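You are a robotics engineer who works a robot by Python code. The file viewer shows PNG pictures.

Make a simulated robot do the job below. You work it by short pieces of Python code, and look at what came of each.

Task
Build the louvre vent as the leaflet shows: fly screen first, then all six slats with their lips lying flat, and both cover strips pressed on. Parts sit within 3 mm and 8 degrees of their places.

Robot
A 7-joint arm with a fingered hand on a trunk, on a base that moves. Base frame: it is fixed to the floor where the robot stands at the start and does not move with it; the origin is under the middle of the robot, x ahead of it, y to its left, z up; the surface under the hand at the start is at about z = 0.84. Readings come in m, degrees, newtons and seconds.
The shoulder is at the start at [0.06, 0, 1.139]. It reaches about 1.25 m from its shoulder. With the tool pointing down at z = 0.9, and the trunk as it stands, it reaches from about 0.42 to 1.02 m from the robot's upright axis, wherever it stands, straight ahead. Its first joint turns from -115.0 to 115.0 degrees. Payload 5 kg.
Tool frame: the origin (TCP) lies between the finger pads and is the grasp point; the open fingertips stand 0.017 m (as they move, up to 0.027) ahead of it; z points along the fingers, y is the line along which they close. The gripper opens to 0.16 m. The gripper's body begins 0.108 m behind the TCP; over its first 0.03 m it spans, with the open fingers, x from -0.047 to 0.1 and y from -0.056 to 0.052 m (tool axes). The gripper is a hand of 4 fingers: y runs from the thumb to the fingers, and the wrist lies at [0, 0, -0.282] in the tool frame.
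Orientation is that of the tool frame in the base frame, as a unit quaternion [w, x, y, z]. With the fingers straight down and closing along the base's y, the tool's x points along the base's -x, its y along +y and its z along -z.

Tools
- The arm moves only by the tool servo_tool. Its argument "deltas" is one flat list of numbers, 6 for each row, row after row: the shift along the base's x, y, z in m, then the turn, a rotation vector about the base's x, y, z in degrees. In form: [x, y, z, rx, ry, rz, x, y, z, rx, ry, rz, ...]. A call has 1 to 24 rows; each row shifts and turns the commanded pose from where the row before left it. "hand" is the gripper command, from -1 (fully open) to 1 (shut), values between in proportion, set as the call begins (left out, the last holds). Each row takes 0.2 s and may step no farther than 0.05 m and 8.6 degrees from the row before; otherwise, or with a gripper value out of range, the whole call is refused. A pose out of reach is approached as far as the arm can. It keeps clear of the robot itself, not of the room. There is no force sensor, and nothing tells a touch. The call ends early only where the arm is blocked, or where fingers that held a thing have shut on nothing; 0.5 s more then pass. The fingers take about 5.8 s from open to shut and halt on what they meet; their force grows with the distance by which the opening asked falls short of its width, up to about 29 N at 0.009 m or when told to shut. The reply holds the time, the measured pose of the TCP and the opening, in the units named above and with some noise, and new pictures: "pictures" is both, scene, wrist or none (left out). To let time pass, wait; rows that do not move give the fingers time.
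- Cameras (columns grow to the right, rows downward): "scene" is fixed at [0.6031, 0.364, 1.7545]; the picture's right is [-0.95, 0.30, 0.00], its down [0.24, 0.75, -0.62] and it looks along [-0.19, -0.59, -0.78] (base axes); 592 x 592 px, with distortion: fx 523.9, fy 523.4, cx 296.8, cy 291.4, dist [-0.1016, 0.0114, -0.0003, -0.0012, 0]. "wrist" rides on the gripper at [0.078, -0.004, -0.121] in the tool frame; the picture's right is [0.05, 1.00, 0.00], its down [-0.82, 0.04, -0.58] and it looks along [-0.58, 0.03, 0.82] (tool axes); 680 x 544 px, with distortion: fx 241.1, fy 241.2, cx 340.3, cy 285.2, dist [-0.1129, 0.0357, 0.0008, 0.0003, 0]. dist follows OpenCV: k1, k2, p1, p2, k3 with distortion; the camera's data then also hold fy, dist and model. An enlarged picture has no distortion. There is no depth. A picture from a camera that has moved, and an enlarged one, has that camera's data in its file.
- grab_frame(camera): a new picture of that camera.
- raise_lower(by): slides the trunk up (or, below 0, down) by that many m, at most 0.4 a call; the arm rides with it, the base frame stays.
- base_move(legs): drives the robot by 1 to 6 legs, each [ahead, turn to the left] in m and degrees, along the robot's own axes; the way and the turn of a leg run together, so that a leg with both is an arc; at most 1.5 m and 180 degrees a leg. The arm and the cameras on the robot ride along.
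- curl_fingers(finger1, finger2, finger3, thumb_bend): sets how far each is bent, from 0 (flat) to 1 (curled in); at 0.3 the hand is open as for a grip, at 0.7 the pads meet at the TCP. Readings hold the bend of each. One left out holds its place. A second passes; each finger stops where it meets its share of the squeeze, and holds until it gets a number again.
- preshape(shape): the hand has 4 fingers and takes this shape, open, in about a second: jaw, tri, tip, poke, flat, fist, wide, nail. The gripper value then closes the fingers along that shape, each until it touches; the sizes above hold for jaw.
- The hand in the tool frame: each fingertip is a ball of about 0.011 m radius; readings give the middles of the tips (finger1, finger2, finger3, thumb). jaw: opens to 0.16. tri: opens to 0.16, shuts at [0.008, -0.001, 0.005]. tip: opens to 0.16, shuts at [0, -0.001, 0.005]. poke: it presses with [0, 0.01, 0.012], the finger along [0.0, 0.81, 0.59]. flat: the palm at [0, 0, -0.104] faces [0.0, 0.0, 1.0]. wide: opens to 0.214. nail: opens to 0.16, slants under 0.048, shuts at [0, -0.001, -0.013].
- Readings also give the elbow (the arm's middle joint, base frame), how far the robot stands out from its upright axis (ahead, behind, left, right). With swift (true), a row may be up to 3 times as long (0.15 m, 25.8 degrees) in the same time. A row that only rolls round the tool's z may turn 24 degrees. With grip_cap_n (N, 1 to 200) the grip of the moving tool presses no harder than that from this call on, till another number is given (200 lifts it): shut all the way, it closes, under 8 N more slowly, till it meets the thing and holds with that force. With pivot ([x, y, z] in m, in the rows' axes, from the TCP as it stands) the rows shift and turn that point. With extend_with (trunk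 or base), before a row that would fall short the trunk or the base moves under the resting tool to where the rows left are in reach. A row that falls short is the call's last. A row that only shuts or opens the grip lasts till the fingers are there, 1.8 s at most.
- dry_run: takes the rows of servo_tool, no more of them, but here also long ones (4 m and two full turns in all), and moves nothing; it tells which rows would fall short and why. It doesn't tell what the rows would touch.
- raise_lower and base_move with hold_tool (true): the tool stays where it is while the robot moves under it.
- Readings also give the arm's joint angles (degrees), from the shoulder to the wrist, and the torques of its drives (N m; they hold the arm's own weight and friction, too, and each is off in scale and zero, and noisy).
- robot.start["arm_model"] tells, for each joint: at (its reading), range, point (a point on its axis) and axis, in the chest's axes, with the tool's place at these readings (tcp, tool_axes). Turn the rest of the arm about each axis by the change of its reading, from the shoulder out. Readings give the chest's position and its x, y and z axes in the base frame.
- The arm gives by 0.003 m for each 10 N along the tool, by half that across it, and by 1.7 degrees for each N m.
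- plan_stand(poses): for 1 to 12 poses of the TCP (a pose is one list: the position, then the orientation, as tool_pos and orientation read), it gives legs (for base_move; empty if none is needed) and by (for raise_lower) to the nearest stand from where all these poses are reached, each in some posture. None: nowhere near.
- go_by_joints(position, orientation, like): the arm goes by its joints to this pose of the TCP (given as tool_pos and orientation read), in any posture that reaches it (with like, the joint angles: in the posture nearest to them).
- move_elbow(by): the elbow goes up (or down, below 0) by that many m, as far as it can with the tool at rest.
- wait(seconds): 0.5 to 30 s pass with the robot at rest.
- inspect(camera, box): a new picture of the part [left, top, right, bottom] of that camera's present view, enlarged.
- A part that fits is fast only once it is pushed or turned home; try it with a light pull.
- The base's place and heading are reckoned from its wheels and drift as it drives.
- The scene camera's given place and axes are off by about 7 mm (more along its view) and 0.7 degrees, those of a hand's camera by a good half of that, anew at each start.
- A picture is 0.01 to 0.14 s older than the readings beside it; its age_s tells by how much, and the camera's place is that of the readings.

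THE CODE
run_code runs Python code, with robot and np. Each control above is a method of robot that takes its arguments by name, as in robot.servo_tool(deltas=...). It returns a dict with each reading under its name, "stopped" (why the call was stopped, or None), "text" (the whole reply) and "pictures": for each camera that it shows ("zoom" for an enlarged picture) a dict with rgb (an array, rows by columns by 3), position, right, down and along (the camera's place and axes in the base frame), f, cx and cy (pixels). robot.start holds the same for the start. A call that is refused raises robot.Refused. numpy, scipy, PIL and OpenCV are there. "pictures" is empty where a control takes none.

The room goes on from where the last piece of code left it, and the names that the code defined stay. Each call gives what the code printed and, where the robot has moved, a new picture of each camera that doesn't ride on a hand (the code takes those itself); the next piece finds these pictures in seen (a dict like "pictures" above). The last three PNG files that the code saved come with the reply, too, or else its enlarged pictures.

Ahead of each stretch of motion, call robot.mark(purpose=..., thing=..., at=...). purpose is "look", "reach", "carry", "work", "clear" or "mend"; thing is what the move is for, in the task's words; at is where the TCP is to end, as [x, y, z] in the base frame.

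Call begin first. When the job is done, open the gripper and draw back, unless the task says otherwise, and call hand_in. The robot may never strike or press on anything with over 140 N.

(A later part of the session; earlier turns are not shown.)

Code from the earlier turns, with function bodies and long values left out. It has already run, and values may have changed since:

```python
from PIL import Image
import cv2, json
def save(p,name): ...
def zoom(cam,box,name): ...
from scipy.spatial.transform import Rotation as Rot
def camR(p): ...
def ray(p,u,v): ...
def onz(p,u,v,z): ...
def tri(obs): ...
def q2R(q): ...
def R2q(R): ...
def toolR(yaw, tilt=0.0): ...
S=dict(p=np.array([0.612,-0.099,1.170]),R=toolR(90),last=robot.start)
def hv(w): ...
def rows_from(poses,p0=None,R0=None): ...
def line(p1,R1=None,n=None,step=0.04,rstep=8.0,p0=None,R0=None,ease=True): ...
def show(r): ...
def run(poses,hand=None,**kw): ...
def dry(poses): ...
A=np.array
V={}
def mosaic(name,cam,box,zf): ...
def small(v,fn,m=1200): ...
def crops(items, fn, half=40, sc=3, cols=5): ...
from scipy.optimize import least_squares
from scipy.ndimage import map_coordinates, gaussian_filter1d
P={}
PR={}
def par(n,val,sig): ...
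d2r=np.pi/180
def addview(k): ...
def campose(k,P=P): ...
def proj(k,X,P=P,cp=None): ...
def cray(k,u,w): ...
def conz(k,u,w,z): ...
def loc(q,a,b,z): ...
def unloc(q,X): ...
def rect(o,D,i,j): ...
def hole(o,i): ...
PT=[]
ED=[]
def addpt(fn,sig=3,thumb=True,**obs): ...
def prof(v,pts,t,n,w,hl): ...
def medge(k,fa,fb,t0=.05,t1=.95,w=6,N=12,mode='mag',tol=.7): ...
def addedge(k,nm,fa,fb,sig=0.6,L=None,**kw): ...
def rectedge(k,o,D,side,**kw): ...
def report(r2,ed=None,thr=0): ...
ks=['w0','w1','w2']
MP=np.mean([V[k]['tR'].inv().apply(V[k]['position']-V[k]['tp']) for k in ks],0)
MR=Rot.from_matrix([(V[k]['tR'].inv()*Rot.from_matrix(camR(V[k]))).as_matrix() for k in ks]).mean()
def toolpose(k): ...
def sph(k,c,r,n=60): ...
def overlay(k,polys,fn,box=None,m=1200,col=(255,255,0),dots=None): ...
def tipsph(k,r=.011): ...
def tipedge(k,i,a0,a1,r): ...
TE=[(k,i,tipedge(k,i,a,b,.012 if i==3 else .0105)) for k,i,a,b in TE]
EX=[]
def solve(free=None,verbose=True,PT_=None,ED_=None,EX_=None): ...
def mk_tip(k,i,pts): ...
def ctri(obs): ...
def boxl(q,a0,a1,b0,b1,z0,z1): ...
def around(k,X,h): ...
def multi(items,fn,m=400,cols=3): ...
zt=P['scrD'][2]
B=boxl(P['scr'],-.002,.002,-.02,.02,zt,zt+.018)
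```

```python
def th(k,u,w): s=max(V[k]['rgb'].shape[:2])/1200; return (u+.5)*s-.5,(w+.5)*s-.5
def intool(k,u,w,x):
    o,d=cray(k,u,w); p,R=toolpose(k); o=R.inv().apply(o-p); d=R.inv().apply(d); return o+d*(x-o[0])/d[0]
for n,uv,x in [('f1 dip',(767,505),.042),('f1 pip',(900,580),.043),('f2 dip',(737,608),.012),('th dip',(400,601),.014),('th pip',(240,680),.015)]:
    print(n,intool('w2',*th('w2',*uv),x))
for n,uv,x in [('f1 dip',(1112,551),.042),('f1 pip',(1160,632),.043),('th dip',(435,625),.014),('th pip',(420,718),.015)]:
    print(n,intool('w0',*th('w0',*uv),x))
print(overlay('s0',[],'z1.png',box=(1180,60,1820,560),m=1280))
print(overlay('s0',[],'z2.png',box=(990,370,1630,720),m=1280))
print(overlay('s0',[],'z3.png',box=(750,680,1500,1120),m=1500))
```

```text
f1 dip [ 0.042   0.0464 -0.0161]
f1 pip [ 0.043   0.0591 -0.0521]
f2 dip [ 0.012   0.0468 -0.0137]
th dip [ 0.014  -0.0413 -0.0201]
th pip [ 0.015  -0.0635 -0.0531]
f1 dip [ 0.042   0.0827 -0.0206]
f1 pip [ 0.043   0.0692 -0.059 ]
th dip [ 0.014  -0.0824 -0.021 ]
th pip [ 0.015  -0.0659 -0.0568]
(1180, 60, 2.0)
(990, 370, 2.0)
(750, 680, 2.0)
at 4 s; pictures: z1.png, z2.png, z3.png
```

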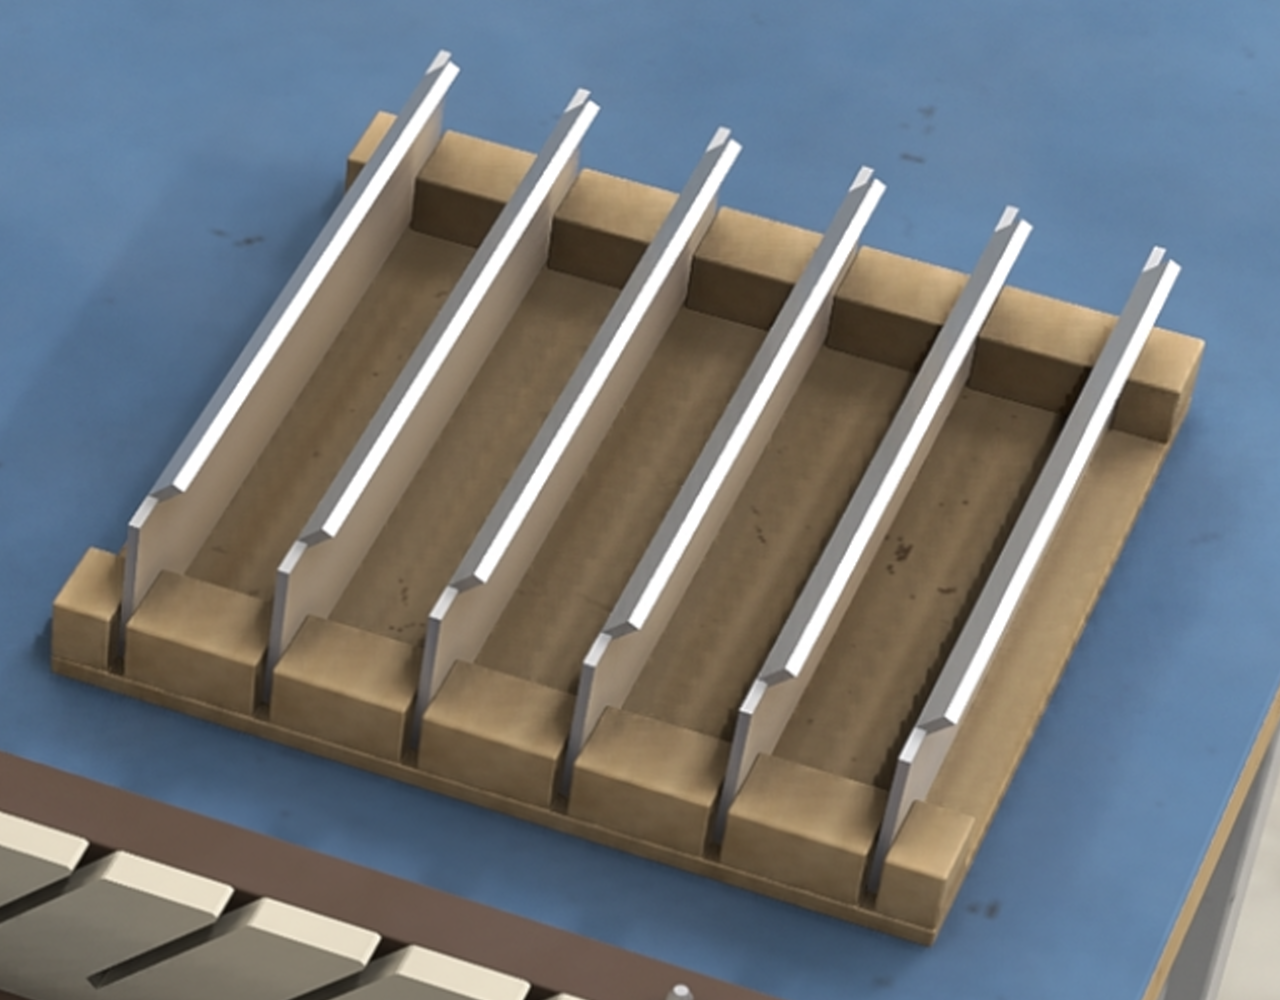

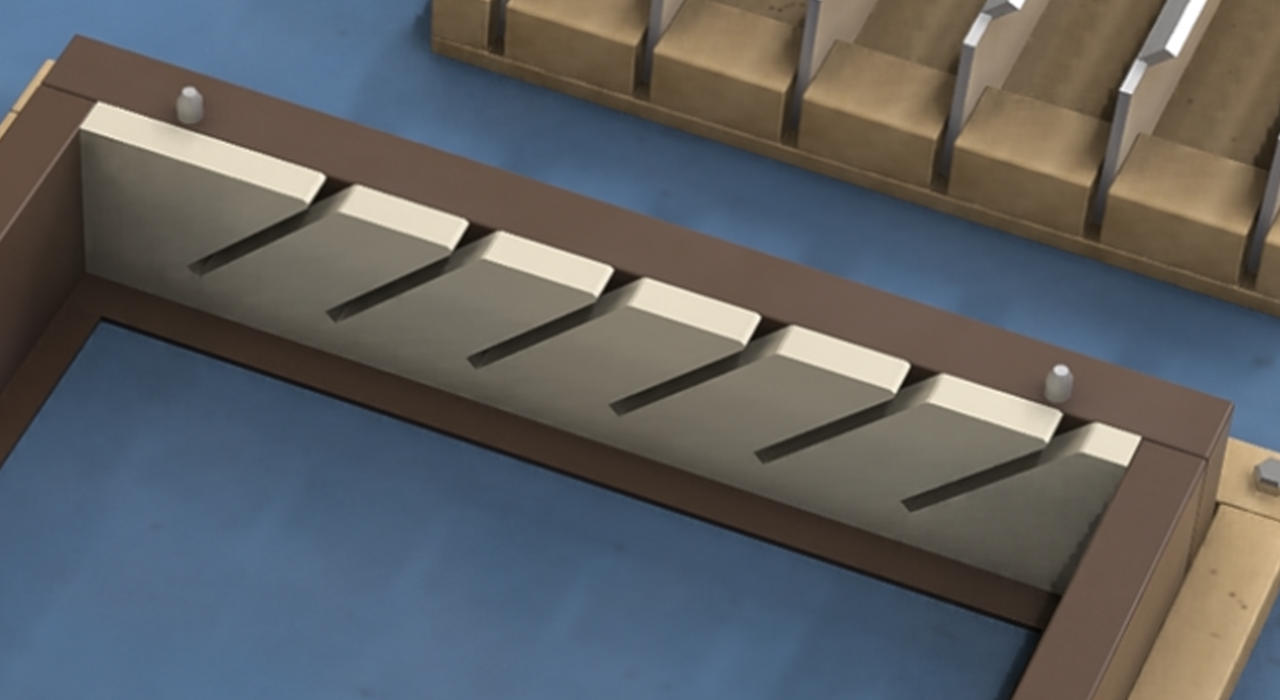

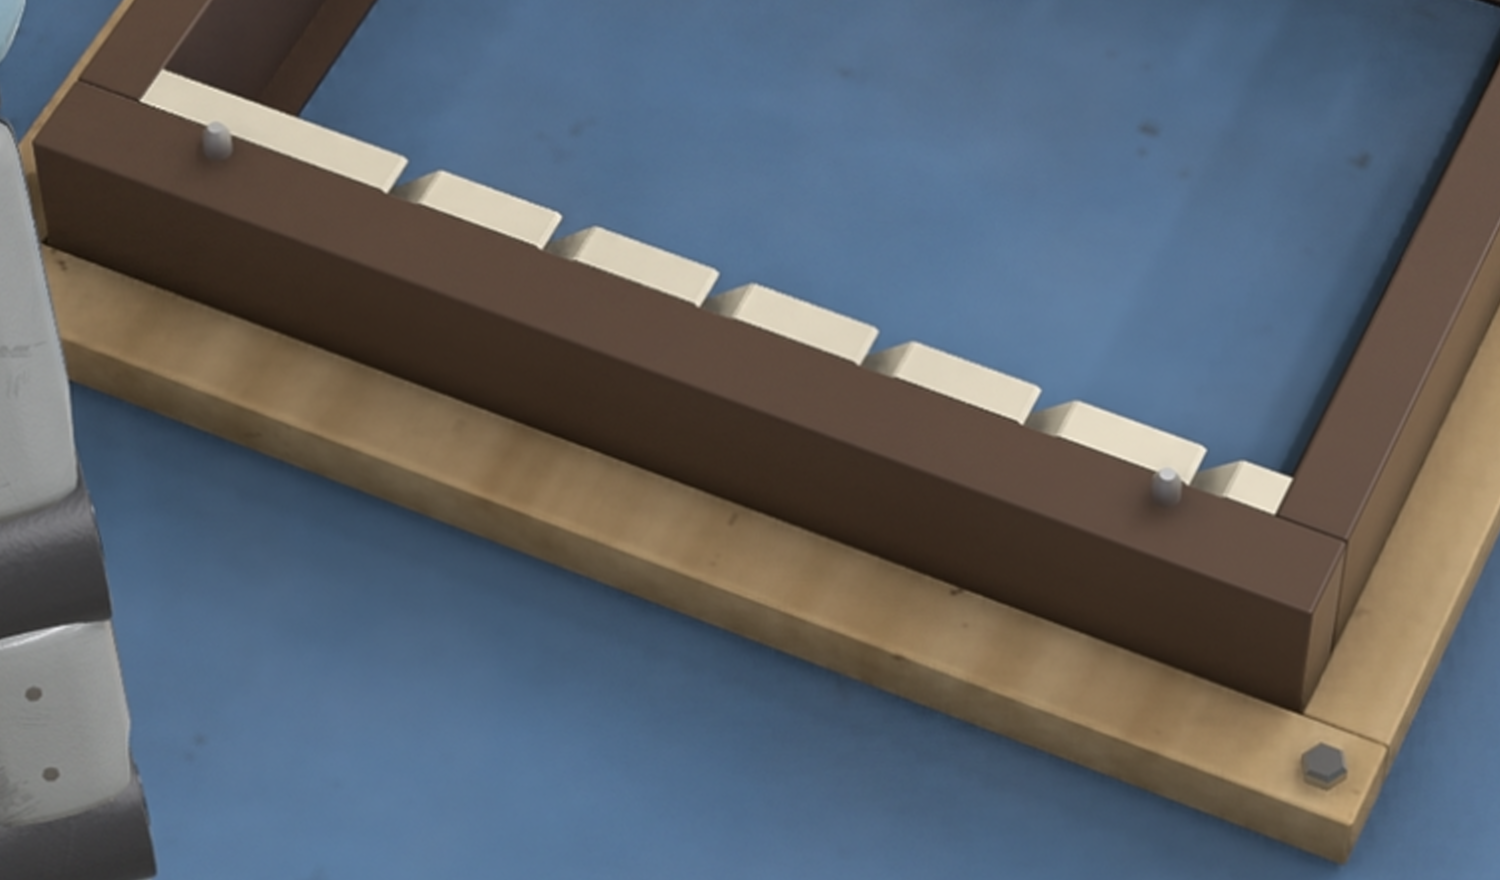

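```python
def cr(o,u,w): return o[0]+u/o[2],o[1]+w/o[2]
o1,o2,o3=(1180,60,2.),(990,370,2.),(750,680,2.)
def onv(k,u,w,q,b):
    o,d=cray(k,u,w); n=A([-np.sin(q[2]),np.cos(q[2]),0]); X=o+d*((loc(q,0,b,0)-o)@n)/(d@n); return unloc(q,X)
zf=P['frD'][2]; fr=P['fr']
print('far liner')
for uv in [(78,35),(1232,403),(98,101),(80,130),(1142,437),(1124,466),(325,174),(356,185),(469,222),(499,231),(613,268),(643,278),(761,315),(791,325),(910,363),(942,373),(1062,412),(1096,422)]: print(uv,unloc(fr,conz('s0',*cr(o2,*uv),zf)))
print('near liner')
for uv in [(35,141),(1311,612),(139,100),(164,69),(1293,477),(1277,514),(408,158),(440,170),(1207,447),(1244,461)]: print(uv,unloc(fr,conz('s0',*cr(o3,*uv),zf)))
b=unloc(fr,conz('s0',*cr(o2,80,130),zf))[1]
print('liner face')
for uv in [(87,273),(188,266),(198,276),(305,206),(308,201),(341,211),(310,221),(901,500),(911,512),(1046,443),(1081,451),(1045,458)]: print(uv,onv('s0',*cr(o2,*uv),fr,b))
print('pins',[unloc(fr,conz('s0',*cr(o,*uv),zf+.007)) for o,uv in [(o2,(189,91)),(o2,(1061,370)),(o3,(216,128)),(o3,(1167,474))]])
a=conz('s0',*cr(o1,52,671),.8405); b=conz('s0',*cr(o1,932,945),.8405); print(a,b,np.linalg.norm(a-b))
rk=A([*((a+b)/2)[:2],np.arctan2(*(a-b)[1::-1])]); print(rk,rk[2]/d2r)
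for uv in [(52,660),(52,602),(940,877),(934,930),(135,526),(121,655),(283,573),(434,618),(590,664),(745,712),(904,762),(873,893)]: print(uv,onv('s0',*cr(o1,*uv),rk,0))
```

```text
far liner
(78, 35) [ 0.1452 -0.1267  0.8924]
(1232, 403) [-0.1465 -0.1262  0.8924]
(98, 101) [ 0.1307 -0.1078  0.8924]
(80, 130) [ 0.1302 -0.097   0.8924]
(1142, 437) [-0.1314 -0.1075  0.8924]
(1124, 466) [-0.1306 -0.0972  0.8924]
(325, 174) [ 0.0713 -0.1078  0.8924]
(356, 185) [ 0.0631 -0.1075  0.8924]
(469, 222) [ 0.0341 -0.1072  0.8924]
(499, 231) [ 0.0265 -0.1074  0.8924]
(613, 268) [-0.0023 -0.1073  0.8924]
(643, 278) [-0.0099 -0.1072  0.8924]
(761, 315) [-0.0391 -0.1074  0.8924]
(791, 325) [-0.0465 -0.1073  0.8924]
(910, 363) [-0.0756 -0.1074  0.8924]
(942, 373) [-0.0834 -0.1074  0.8924]
(1062, 412) [-0.1123 -0.1073  0.8924]
(1096, 422) [-0.1204 -0.1076  0.8924]
near liner
(35, 141) [0.1462 0.126  0.8924]
(1311, 612) [-0.1458  0.1267  0.8924]
(139, 100) [0.1317 0.1065 0.8924]
(164, 69) [0.131  0.0965 0.8924]
(1293, 477) [-0.1305  0.0969  0.8924]
(1277, 514) [-0.1309  0.107   0.8924]
(408, 158) [0.0717 0.0968 0.8924]
(440, 170) [0.064  0.0969 0.8924]
(1207, 447) [-0.1117  0.0971  0.8924]
(1244, 461) [-0.1199  0.0973  0.8924]
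liner face
(87, 273) [ 0.1298 -0.097   0.8454]
(188, 266) [ 0.1023 -0.097   0.8591]
(198, 276) [ 0.0997 -0.097   0.8568]
(305, 206) [ 0.0715 -0.097   0.8913]
(308, 201) [ 0.0708 -0.097   0.8933]
(341, 211) [ 0.0623 -0.097   0.8935]
(310, 221) [ 0.0702 -0.097   0.887 ]
(901, 500) [-0.0807 -0.097   0.859 ]
(911, 512) [-0.0834 -0.097   0.8562]
(1046, 443) [-0.1122 -0.097   0.892 ]
(1081, 451) [-0.1204 -0.097   0.893 ]
(1045, 458) [-0.1125 -0.097   0.8872]
pins [array([ 0.1092, -0.1133,  0.8994]), array([-0.1092, -0.1129,  0.8994]), array([0.1095, 0.1116, 0.8994]), array([-0.1084,  0.1119,  0.8994])]
[ 0.2785 -0.5936  0.8405] [ 0.1017 -0.44    0.8405] 0.23423611087965523
[ 0.1901 -0.5168 -0.7155] -40.99265758951722
(52, 660) [0.1172 0.     0.8442]
(52, 602) [ 0.1177 -0.      0.8634]
(940, 877) [-0.1155  0.      0.8629]
(934, 930) [-0.1168  0.      0.8455]
(135, 526) [0.0963 0.     0.8959]
(121, 655) [0.0985 0.     0.853 ]
(283, 573) [ 0.0571 -0.      0.8952]
(434, 618) [0.0177 0.     0.8954]
(590, 664) [-0.0224  0.      0.8957]
(745, 712) [-0.0617  0.      0.8954]
(904, 762) [-0.1013  0.      0.8948]
(873, 893) [-0.1004  0.      0.8513]
at 4 s; pictures: none, as the robot has not moved
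```

```python
Rg=toolR(P['scr'][2]/d2r,4.0)
pg=loc(P['scr'],0,0,0.8585)-Rg.apply([0,-0.0005,0.005])
print(pg)
robot.mark(purpose='reach',thing='fly screen',at=pg.tolist())
pa=line(pg+[0,0,0.035],Rg,step=0.035)
pb=line(pg,Rg,n=3,p0=pa[-1][0],R0=Rg)
r=run(pa+pb,hand=hv(0.022))
mosaic('w3','wrist',[40,0,640,400],3); addview('w3')
zt=P['scrD'][2]
overlay('w3',boxl(P['scr'],-.0015,.0015,-.016,.016,zt,zt+.02)+tipsph('w3')+boxl(P['scr'],-.13,.13,-.096,.096,zt,zt),'z1.png')
```

```text
[0.7001 0.0003 0.8635]
t 6.3 stop None pos [0.6999, 0.0001, 0.8638] err mm [-0.2 -0.2  0.3] rot [ 0.21  0.09 -0.06] w 0.0203
   q [-6.4, 37.7, -6.7, 109.3, 3.0, 30.3, 41.6] tq [0.58, -38.62, -1.89, -10.73, -0.03, -0.25, 0.03]
   tips [[0.0301, 0.0209, 0.0065], [-0.0005, 0.0214, 0.0069], [-0.0301, 0.0202, 0.0074], [0.0004, -0.0232, 0.0039]] bend [0.64, 0.64, 0.64, 0.65]
w3 (1322, 1977, 3) 9
at 6 s; pictures: scene, z1.png
```

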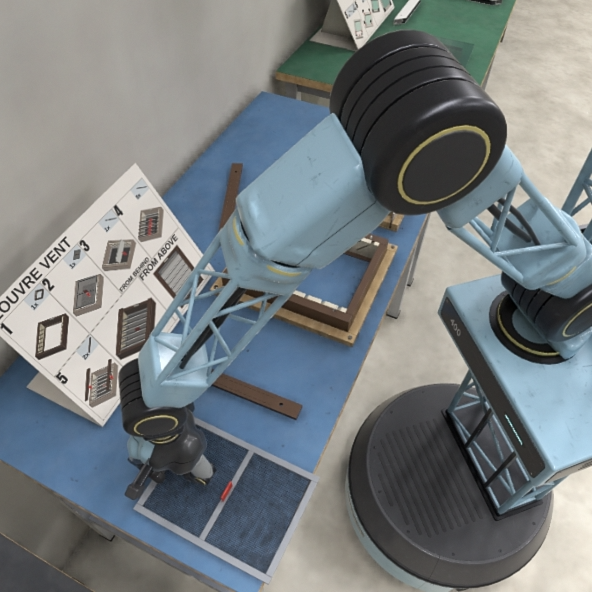

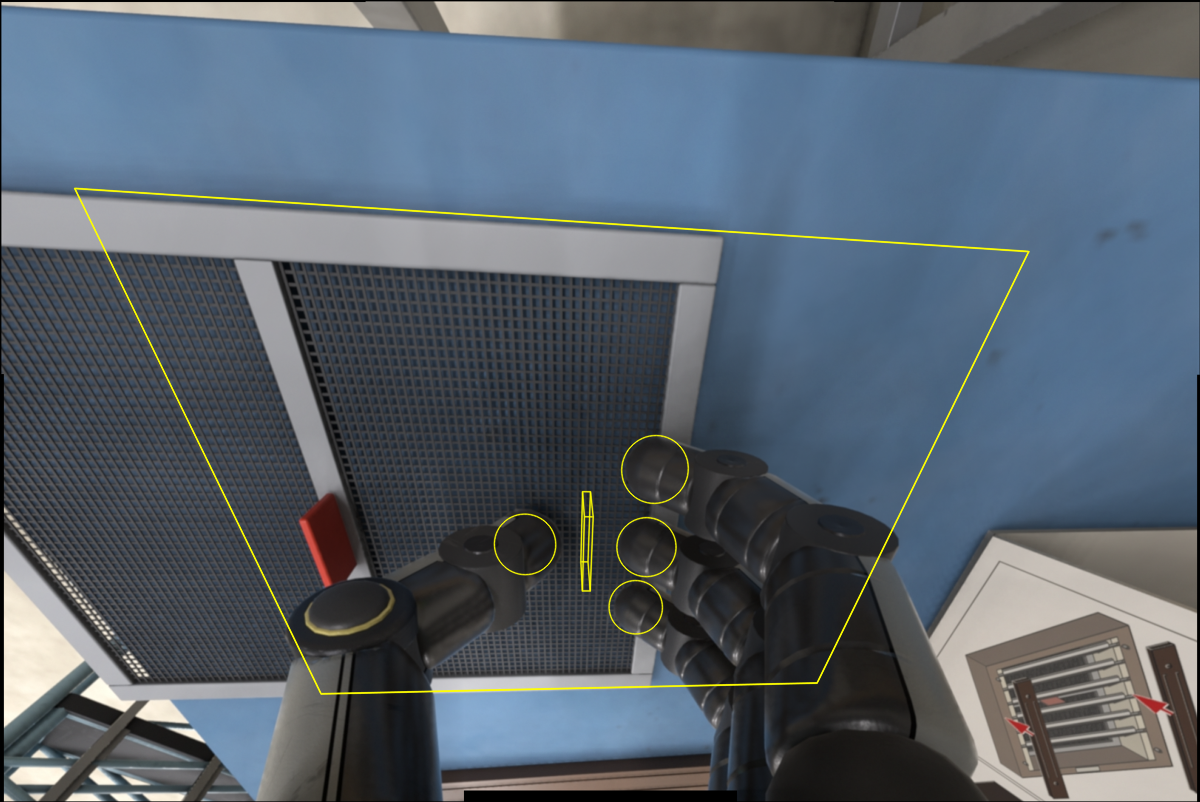

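```python
print(S['last']['text'])
mosaic('s1','scene',[110,340,330,592],4)
small(V['s1'],'z2.png',900)
c=conz('w3',*th('w3',723,237),zt); c2=conz('w3',*th('w3',650,686),zt); c3=conz('w3',*th('w3',121,699),zt)
print([unloc(P['scr'],x) for x in (c,c2,c3)])
par('scr2',[*((c+c3)/2)[:2],np.arctan2(*(c2-c3)[1::-1])],1)
for s in ['+u','-v','-u','+v']:
    rectedge('w3','scr2','scrD',s,mode='blue',w=10,N=20)
for s in ['-v','-u','+v']:
    rectedge('s1','scr2','scrD',s,mode='blue',w=8,N=20)
ED[:]=[e for e in ED if not(e[0] in('s1','w3') and e[5].endswith('-u'))]
r1,r2=solve(['scr2','n_w3'],verbose=2); report(r2,thr=.7)
overlay('w3',boxl(P['scr2'],-.0015,.0015,-.016,.016,zt,zt+.02)+boxl(P['scr2'],-.13,.13,-.096,.096,zt,zt)+boxl(P['st1'],-.147,.147,-.015,.015,.8495,.8495),'z1.png')
```

```text
t: 6.3
tool_pos: [0.6999, 0.0001, 0.8638]
orientation: [0.03, 0.916, 0.4, 0.014]
width: 0.0203
shape: jaw
bend: [0.64, 0.64, 0.64, 0.65]
fingertips: [[0.0301, 0.0209, 0.0065], [-0.0005, 0.0214, 0.0069], [-0.0301, 0.0202, 0.0074], [0.0004, -0.0232, 0.0039]]
joint angles: [-6.4, 37.7, -6.7, 109.3, 3.0, 30.3, 41.6]
joint torques: [0.58, -38.62, -1.89, -10.73, -0.03, -0.25, 0.03]
elbow: [0.3977, 0.0328, 1.5092]
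joints allow a turn about the tool's z of: [180.0, -270.0]
trunk travel left (down, up): [-0.494, 0.496]
robot x, y, heading: [-0.002, 0.0009, -0.1]
stands out: [0.779, 0.31, 0.35, 0.35]
chest position: [0.0007, 0.0003, 1.1393]
chest axes: [[1.0, 0.0, 0.0001], [0.0, 1.0, -0.0001], [-0.0001, 0.0001, 1.0]]
s1 (1069, 942, 3) 4
[array([0.0367, 0.0946, 0.8447]), array([ 0.0373, -0.096 ,  0.8447]), array([-0.2224, -0.097 ,  0.8447])]
scr2 [ 0.6308  0.0624 -0.7446] +- [0.0003 0.0003 0.001 ]
n_w3 [ 0.     -0.     -0.0001 -0.      0.0002  0.0003] +- [0.0004 0.0002 0.0001 0.0009 0.0009 0.0009]
cost 52.5 n 655
at 6 s; pictures: z2.png, z1.png
```

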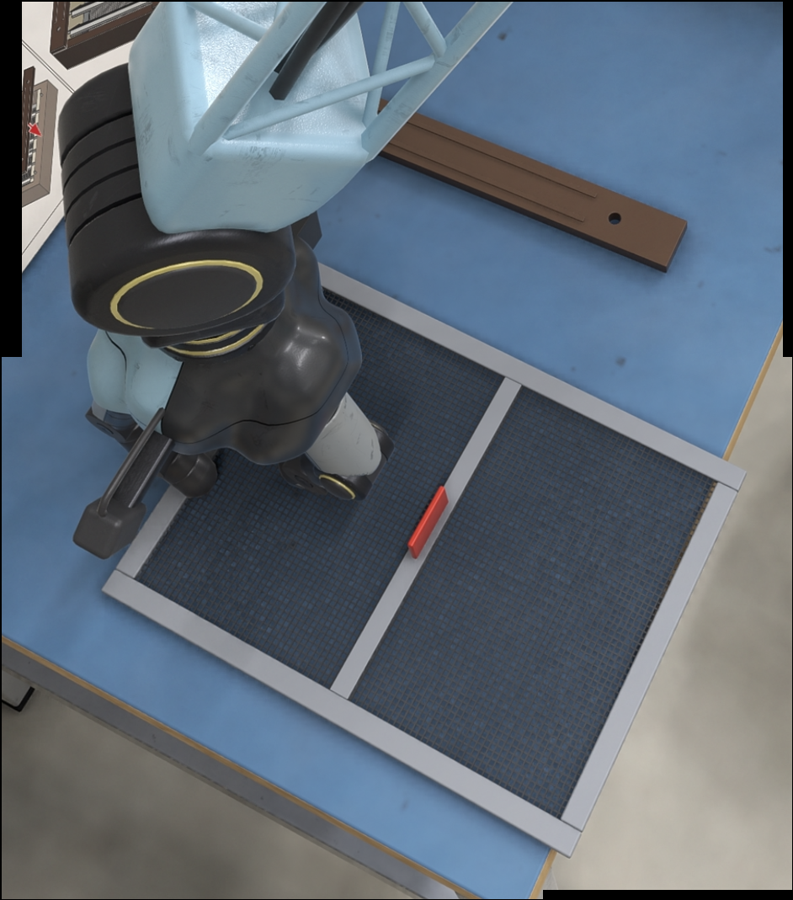

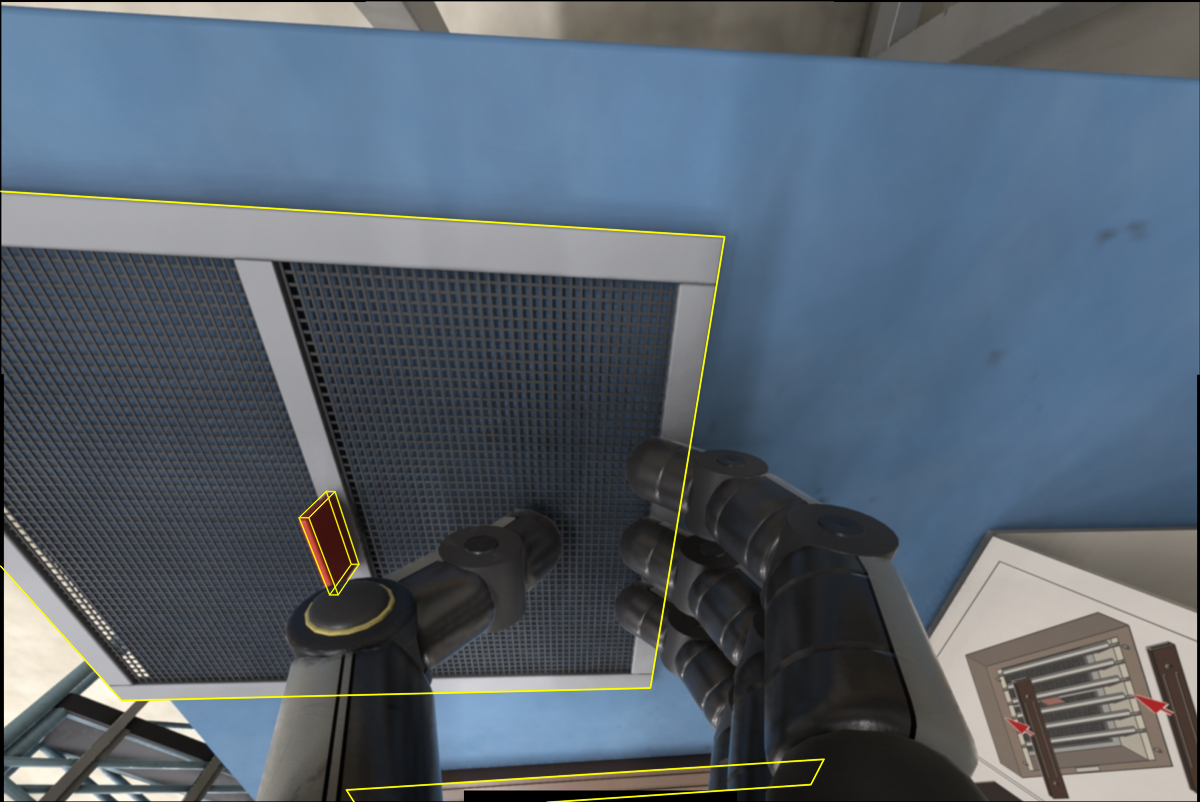

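```python
from scipy.interpolate import PchipInterpolator
Rg=toolR(P['scr2'][2]/d2r,4.5)
pg=loc(P['scr2'],0,0,0.8585)-Rg.apply([0,-0.0005,0.005])
robot.mark(purpose='mend',thing='fly screen',at=pg.tolist())
p0=S['p'].copy()
poses=[(p0+(pg-p0)*s+[0,0,h],Rg) for s,h in [(0,.012),(.08,.027),(.35,.036),(.7,.037),(.93,.033),(1,.027)]]
r=run(poses)
mosaic('w4','wrist',[40,0,640,400],3); addview('w4')
overlay('w4',boxl(P['scr2'],-.0015,.0015,-.016,.016,zt,zt+.02)+boxl(P['scr2'],-.13,.13,-.096,.096,zt,zt),'z1.png')
```

```text
t 8.0 stop None pos [0.6296, 0.063, 0.8923] err mm [-1.3  0.6  1.8] rot [-0.09 -0.08 -0.16] w 0.0202
   q [-15.3, 30.6, -8.8, 119.2, 1.9, 27.7, 49.0] tq [1.2, -33.69, -2.0, -10.73, 0.03, -0.09, 0.02]
   tips [[0.0301, 0.0209, 0.0065], [-0.0005, 0.0214, 0.0069], [-0.0301, 0.0202, 0.0074], [0.0004, -0.0232, 0.0039]] bend [0.64, 0.64, 0.64, 0.65]
w4 (1322, 1977, 3) 9
at 8 s; pictures: scene, z1.png
```

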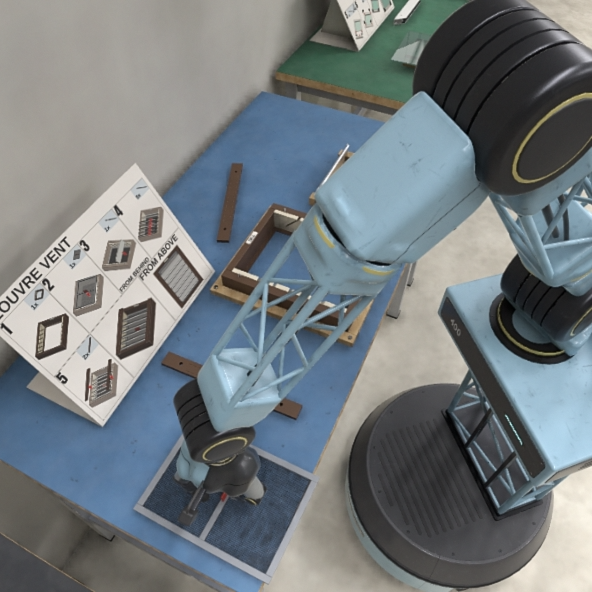

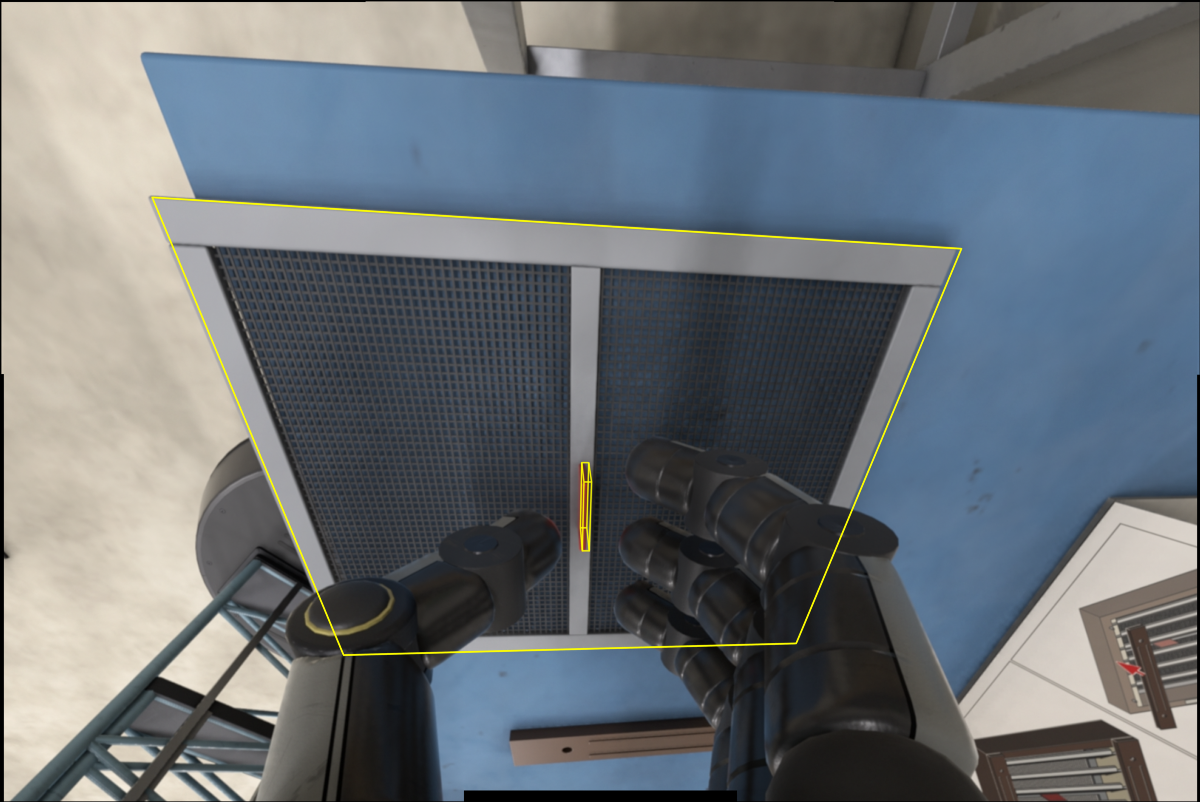

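```python
robot.mark(purpose='reach',thing='fly screen',at=pg.tolist())
r=run([(pg+[0,0,h],Rg) for h in (.014,.004,0)],pictures='wrist')
im=r['pictures']['wrist']['rgb'].astype(int); m=(im[...,0]>im[...,1]+50)&(im[...,0]>im[...,2]+50); m[:,450:]=0; ys,xs=np.nonzero(m); print(xs.mean(),ys.mean())
if abs(xs.mean()-333)<6:
    r=run([(pg,Rg)],hand=1)
mosaic('w5','wrist',[40,0,640,400],3); addview('w5')
overlay('w5',boxl(P['scr2'],-.0015,.0015,-.016,.016,zt,zt+.02)+boxl(P['scr2'],-.13,.13,-.096,.096,zt,zt),'z1.png')
overlay('w5',[],'z2.png',box=(650,650,1350,1150))
```

```text
t 8.9 stop None pos [0.6317, 0.0626, 0.8644] err mm [0.8 0.2 0.9] rot [-0.14  0.03 -0.16] w 0.0203
   q [-14.9, 33.4, -8.3, 119.1, 2.4, 25.0, 48.7] tq [0.87, -35.56, -1.54, -9.71, 0.07, -0.2, 0.0]
   tips [[0.0301, 0.0209, 0.0065], [-0.0005, 0.0214, 0.0069], [-0.0301, 0.0202, 0.0074], [0.0004, -0.0232, 0.0039]] bend [0.64, 0.64, 0.64, 0.65]
330.2848101265823 272.873417721519
t 10.3 stop None pos [0.6318, 0.0635, 0.8649] err mm [0.9 1.1 1.4] rot [-0.1  -0.07 -0.01] w 0.0009
   q [-14.9, 33.5, -8.3, 119.2, 2.4, 24.9, 48.8] tq [0.4, -36.09, -2.29, -9.93, -0.11, -0.24, 0.02]
   tips [[0.0304, 0.0005, 0.002], [-0.0004, 0.0123, 0.0065], [-0.0301, 0.0011, 0.0021], [0.0, -0.0069, 0.0006]] bend [0.74, 0.69, 0.74, 0.72]
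w5 (1322, 1977, 3) 9
at 10 s; pictures: scene, z1.png, z2.png
```

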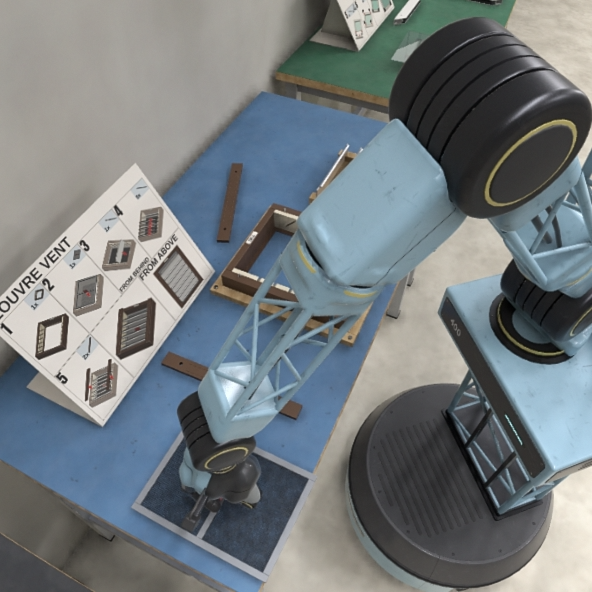

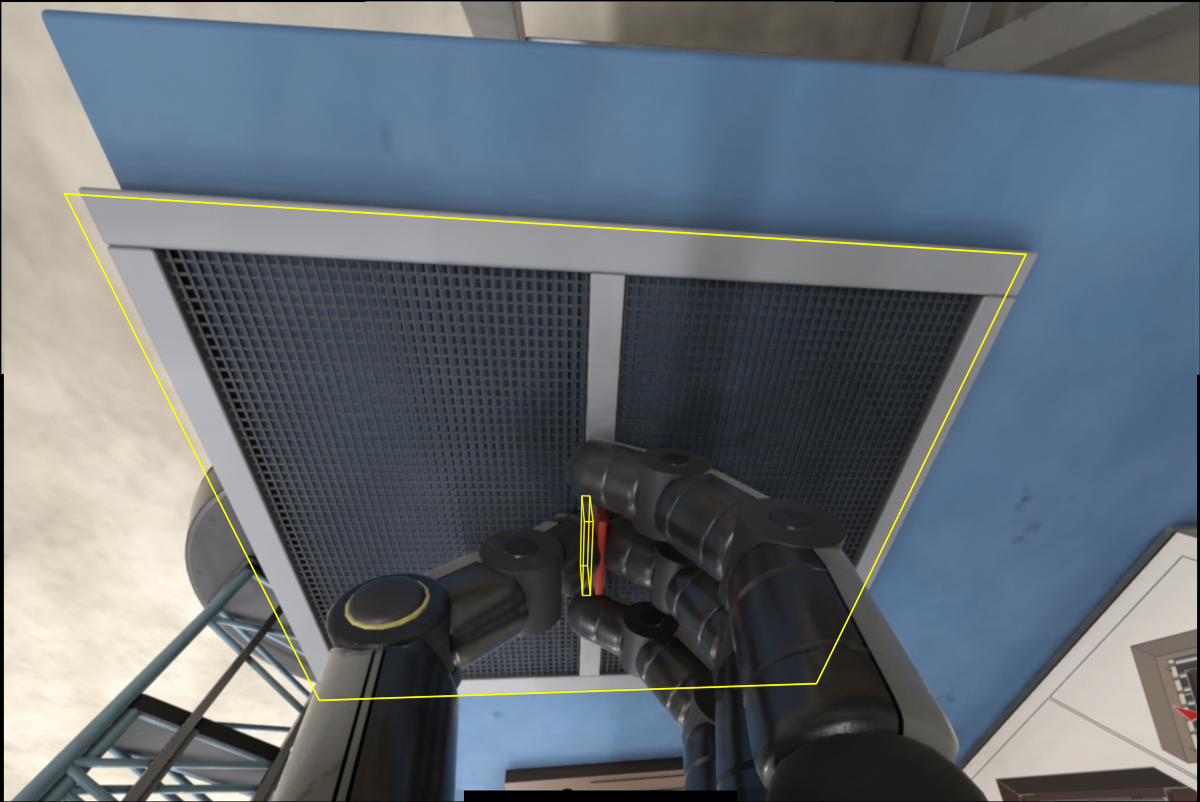

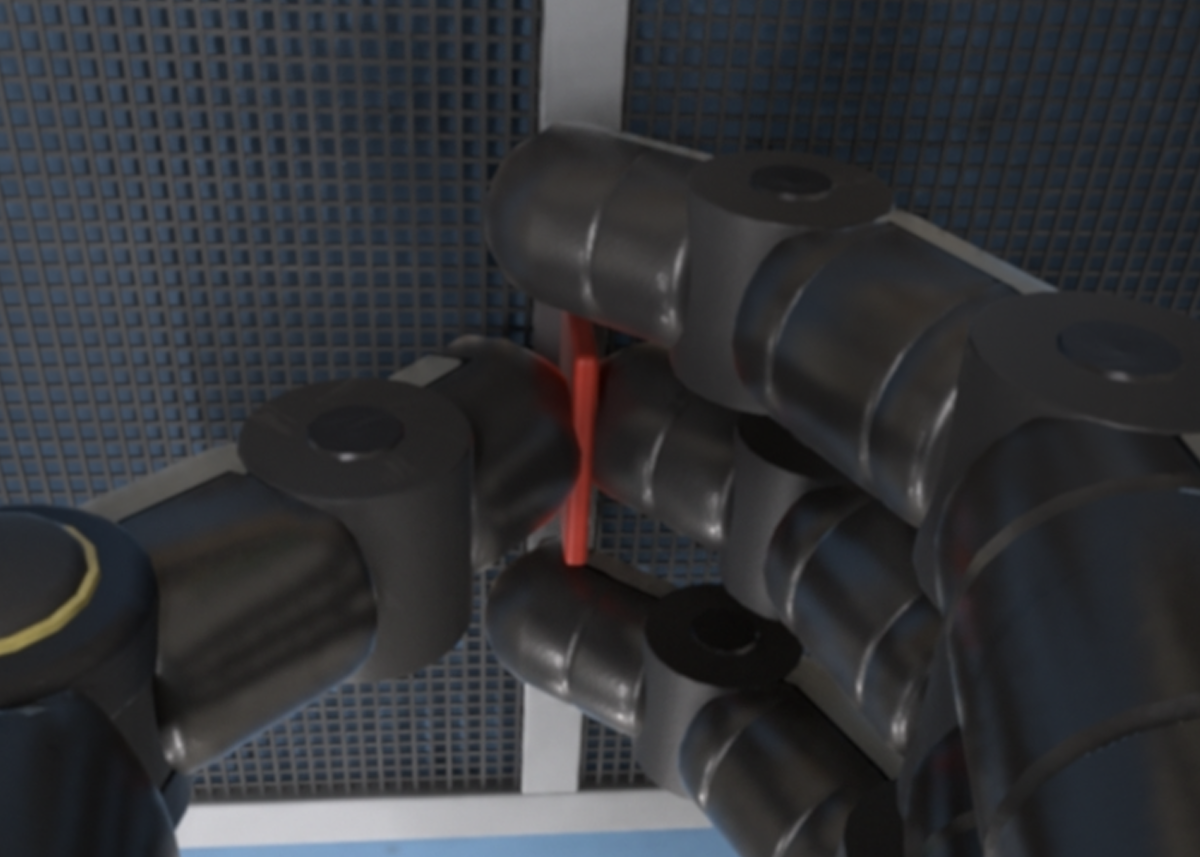

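```python
def T6(q,x): return q[:3]+(Rot.from_euler('z',q[3])*Rot.from_rotvec([q[4],q[5],0])).apply(x)
def scr_pt(nm,a,b,z=0): return lambda P: T6(P[nm],[a,b,z])
def scr_fit(k,init,ws=(25,8,4)):
    nm='_h'+k; par(nm,init,[.02,.02,.02,.2,.3,.3]); L_,W_=P['scrD'][:2]
    for w in ws:
        L=[]
        for n,(a,b) in {'+u':((L_,-W_),(L_,W_)),'-u':((-L_,-W_),(-L_,W_)),'+v':((-L_,W_),(L_,W_)),'-v':((-L_,-W_),(L_,-W_))}.items():
            addedge(k,n,scr_pt(nm,*a),scr_pt(nm,*b),L=L,w=w,N=30,mode='mag')
        r1,r2=solve([nm],verbose=False,PT_=[],ED_=L,EX_=[])
    report(r2,L); q=P.pop(nm); print(q[:3],q[3:]/d2r); return q,L
def scr_polys(q):
    L_,W_=P['scrD'][:2]; z=[0,0,0]
    return [[T6(q,x) for x in pl] for pl in boxl(z,-L_,L_,-W_,W_,0,0)[:1]+boxl(z,-.0015,.0015,-.016,.016,0,.02)]
def scr_click(k,clicks,init):
    nm='_c'; par(nm,init,[.05,.05,.05,.5,.5,.5]); L_,W_=P['scrD'][:2]
    pts=[(k,scr_pt(nm,*X),A(th(k,*uv)),2) for X,uv in clicks]
    r1,r2=solve([nm],verbose=False,PT_=pts,ED_=[],EX_=[]); q=P.pop(nm); print(np.round(r1,1).ravel(),q[:3],q[3:]/d2r); return q
q=scr_click('w5',[((-.13,.096),(79,189)),((.13,.096),(1036,254)),((-.005,.084),(591,273)),((.005,.084),(625,275)),((-.005,-.084),(580,675)),((.005,-.084),(599,675))],[*P['scr2'][:2],zt,P['scr2'][2],0,0])
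r=run([(pg-[0,0,.002],Rg),(pg-[0,0,.002],Rg),(pg-[0,0,.002],Rg)],hand=1,grip_cap_n=12)
mosaic('w6','wrist',[40,0,640,400],3); addview('w6')
overlay('w6',scr_polys(q),'z1.png')
overlay('w6',[],'z2.png',box=(650,650,1350,1150))
```

```text
cost 4.9 n 18
[ 0.2 -1.3 -0.1 -1.7 -0.3  1.7  0.   1.7 -0.2  0.3  0.3 -0.3] [0.635  0.0599 0.8449] [-42.7806  -0.3956   0.6548]
t 11.4 stop None pos [0.6324, 0.0619, 0.8626] err mm [ 1.5 -0.5  1.1] rot [-0.2  -0.12 -0.16] w 0.0002
   q [-15.0, 33.5, -8.4, 119.2, 2.4, 24.8, 48.8] tq [0.21, -33.59, -1.0, -8.45, 0.11, 0.32, 0.07]
   tips [[0.0303, 0.0016, 0.0032], [-0.0004, 0.0123, 0.0065], [-0.0309, 0.0016, 0.0043], [0.0002, -0.0073, 0.0012]] bend [0.73, 0.69, 0.73, 0.72]
w6 (1322, 1977, 3) 9
at 11 s; pictures: scene, z1.png, z2.png
```

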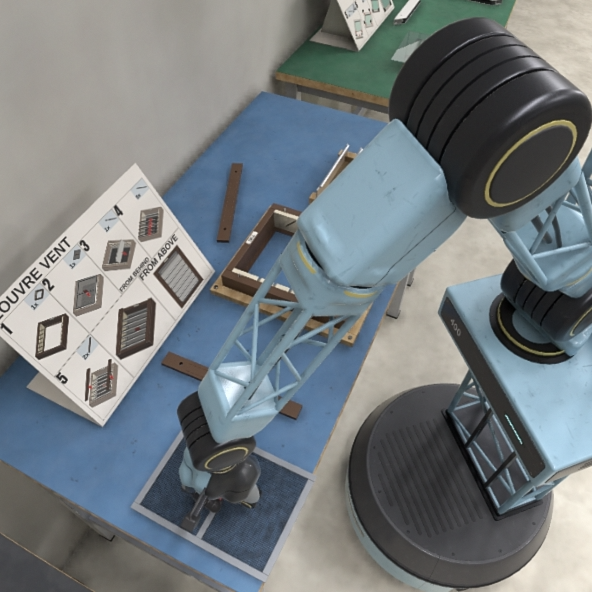

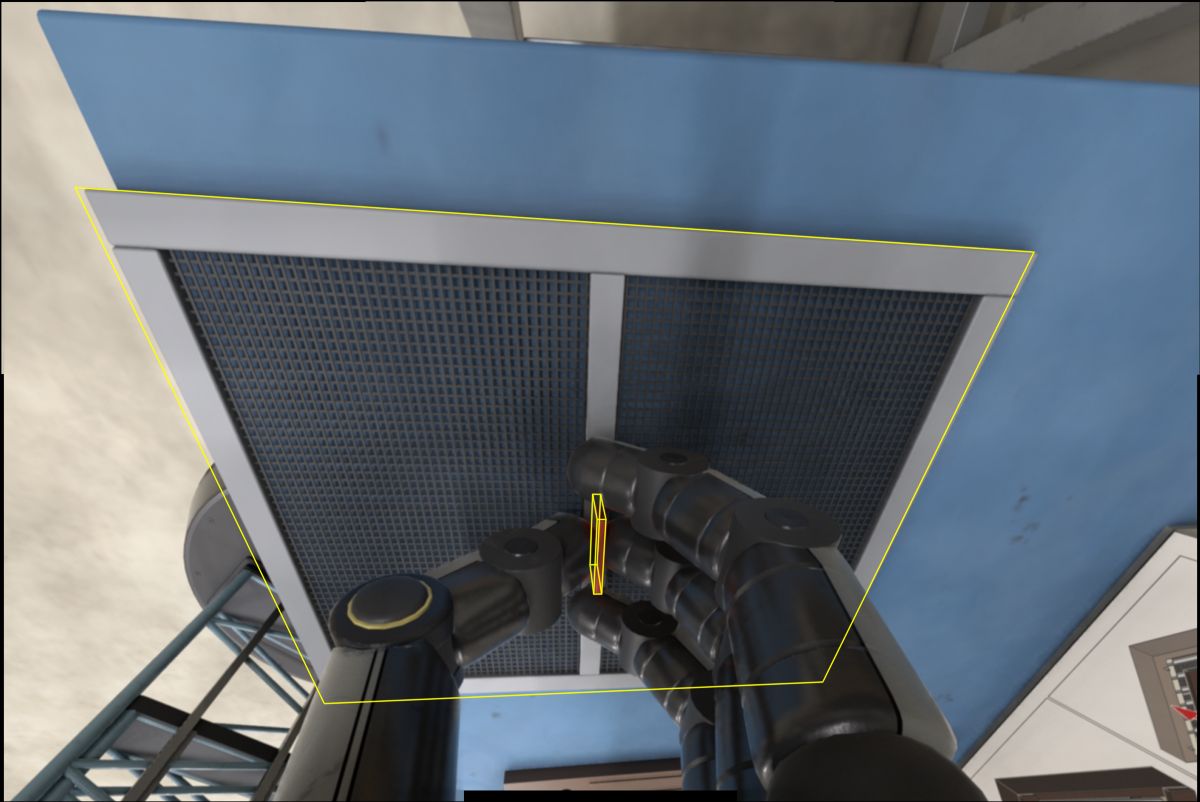

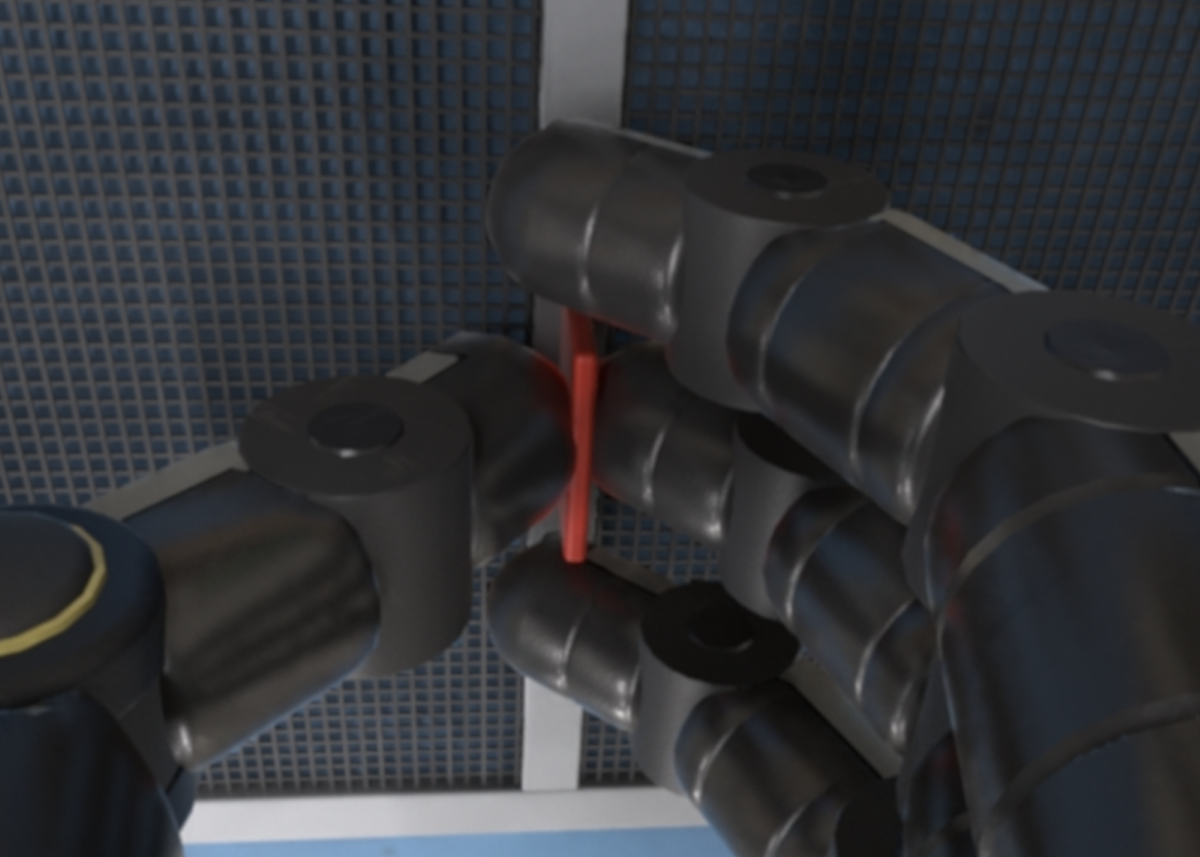

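```python
robot.mark(purpose='carry',thing='fly screen',at=[0.351,-0.378,0.867])
p0=S['p'].copy()
r=run([(p0+[0,0,h],Rg) for h in (.005,.013,.022,.028)])
mosaic('w7','wrist',[40,0,640,400],3); addview('w7')
small(V['w7'],'z1.png')
overlay('w7',[],'z2.png',box=(650,650,1350,1150),m=700)
```

```text
t 12.6 stop None pos [0.6296, 0.0624, 0.8891] err mm [-1.3  0.  -0.4] rot [-0.1  -0.07 -0.01] w 0.0002
   q [-15.3, 30.8, -8.8, 119.2, 2.1, 27.5, 48.8] tq [0.69, -34.69, -2.9, -10.71, -0.04, -0.05, 0.02]
   tips [[0.0303, 0.0016, 0.0032], [0.0002, 0.0107, 0.0065], [-0.0309, 0.0016, 0.0043], [0.0007, -0.0101, 0.0034]] bend [0.73, 0.69, 0.73, 0.71]
w7 (1322, 1977, 3) 9
at 13 s; pictures: scene, z1.png, z2.png
```

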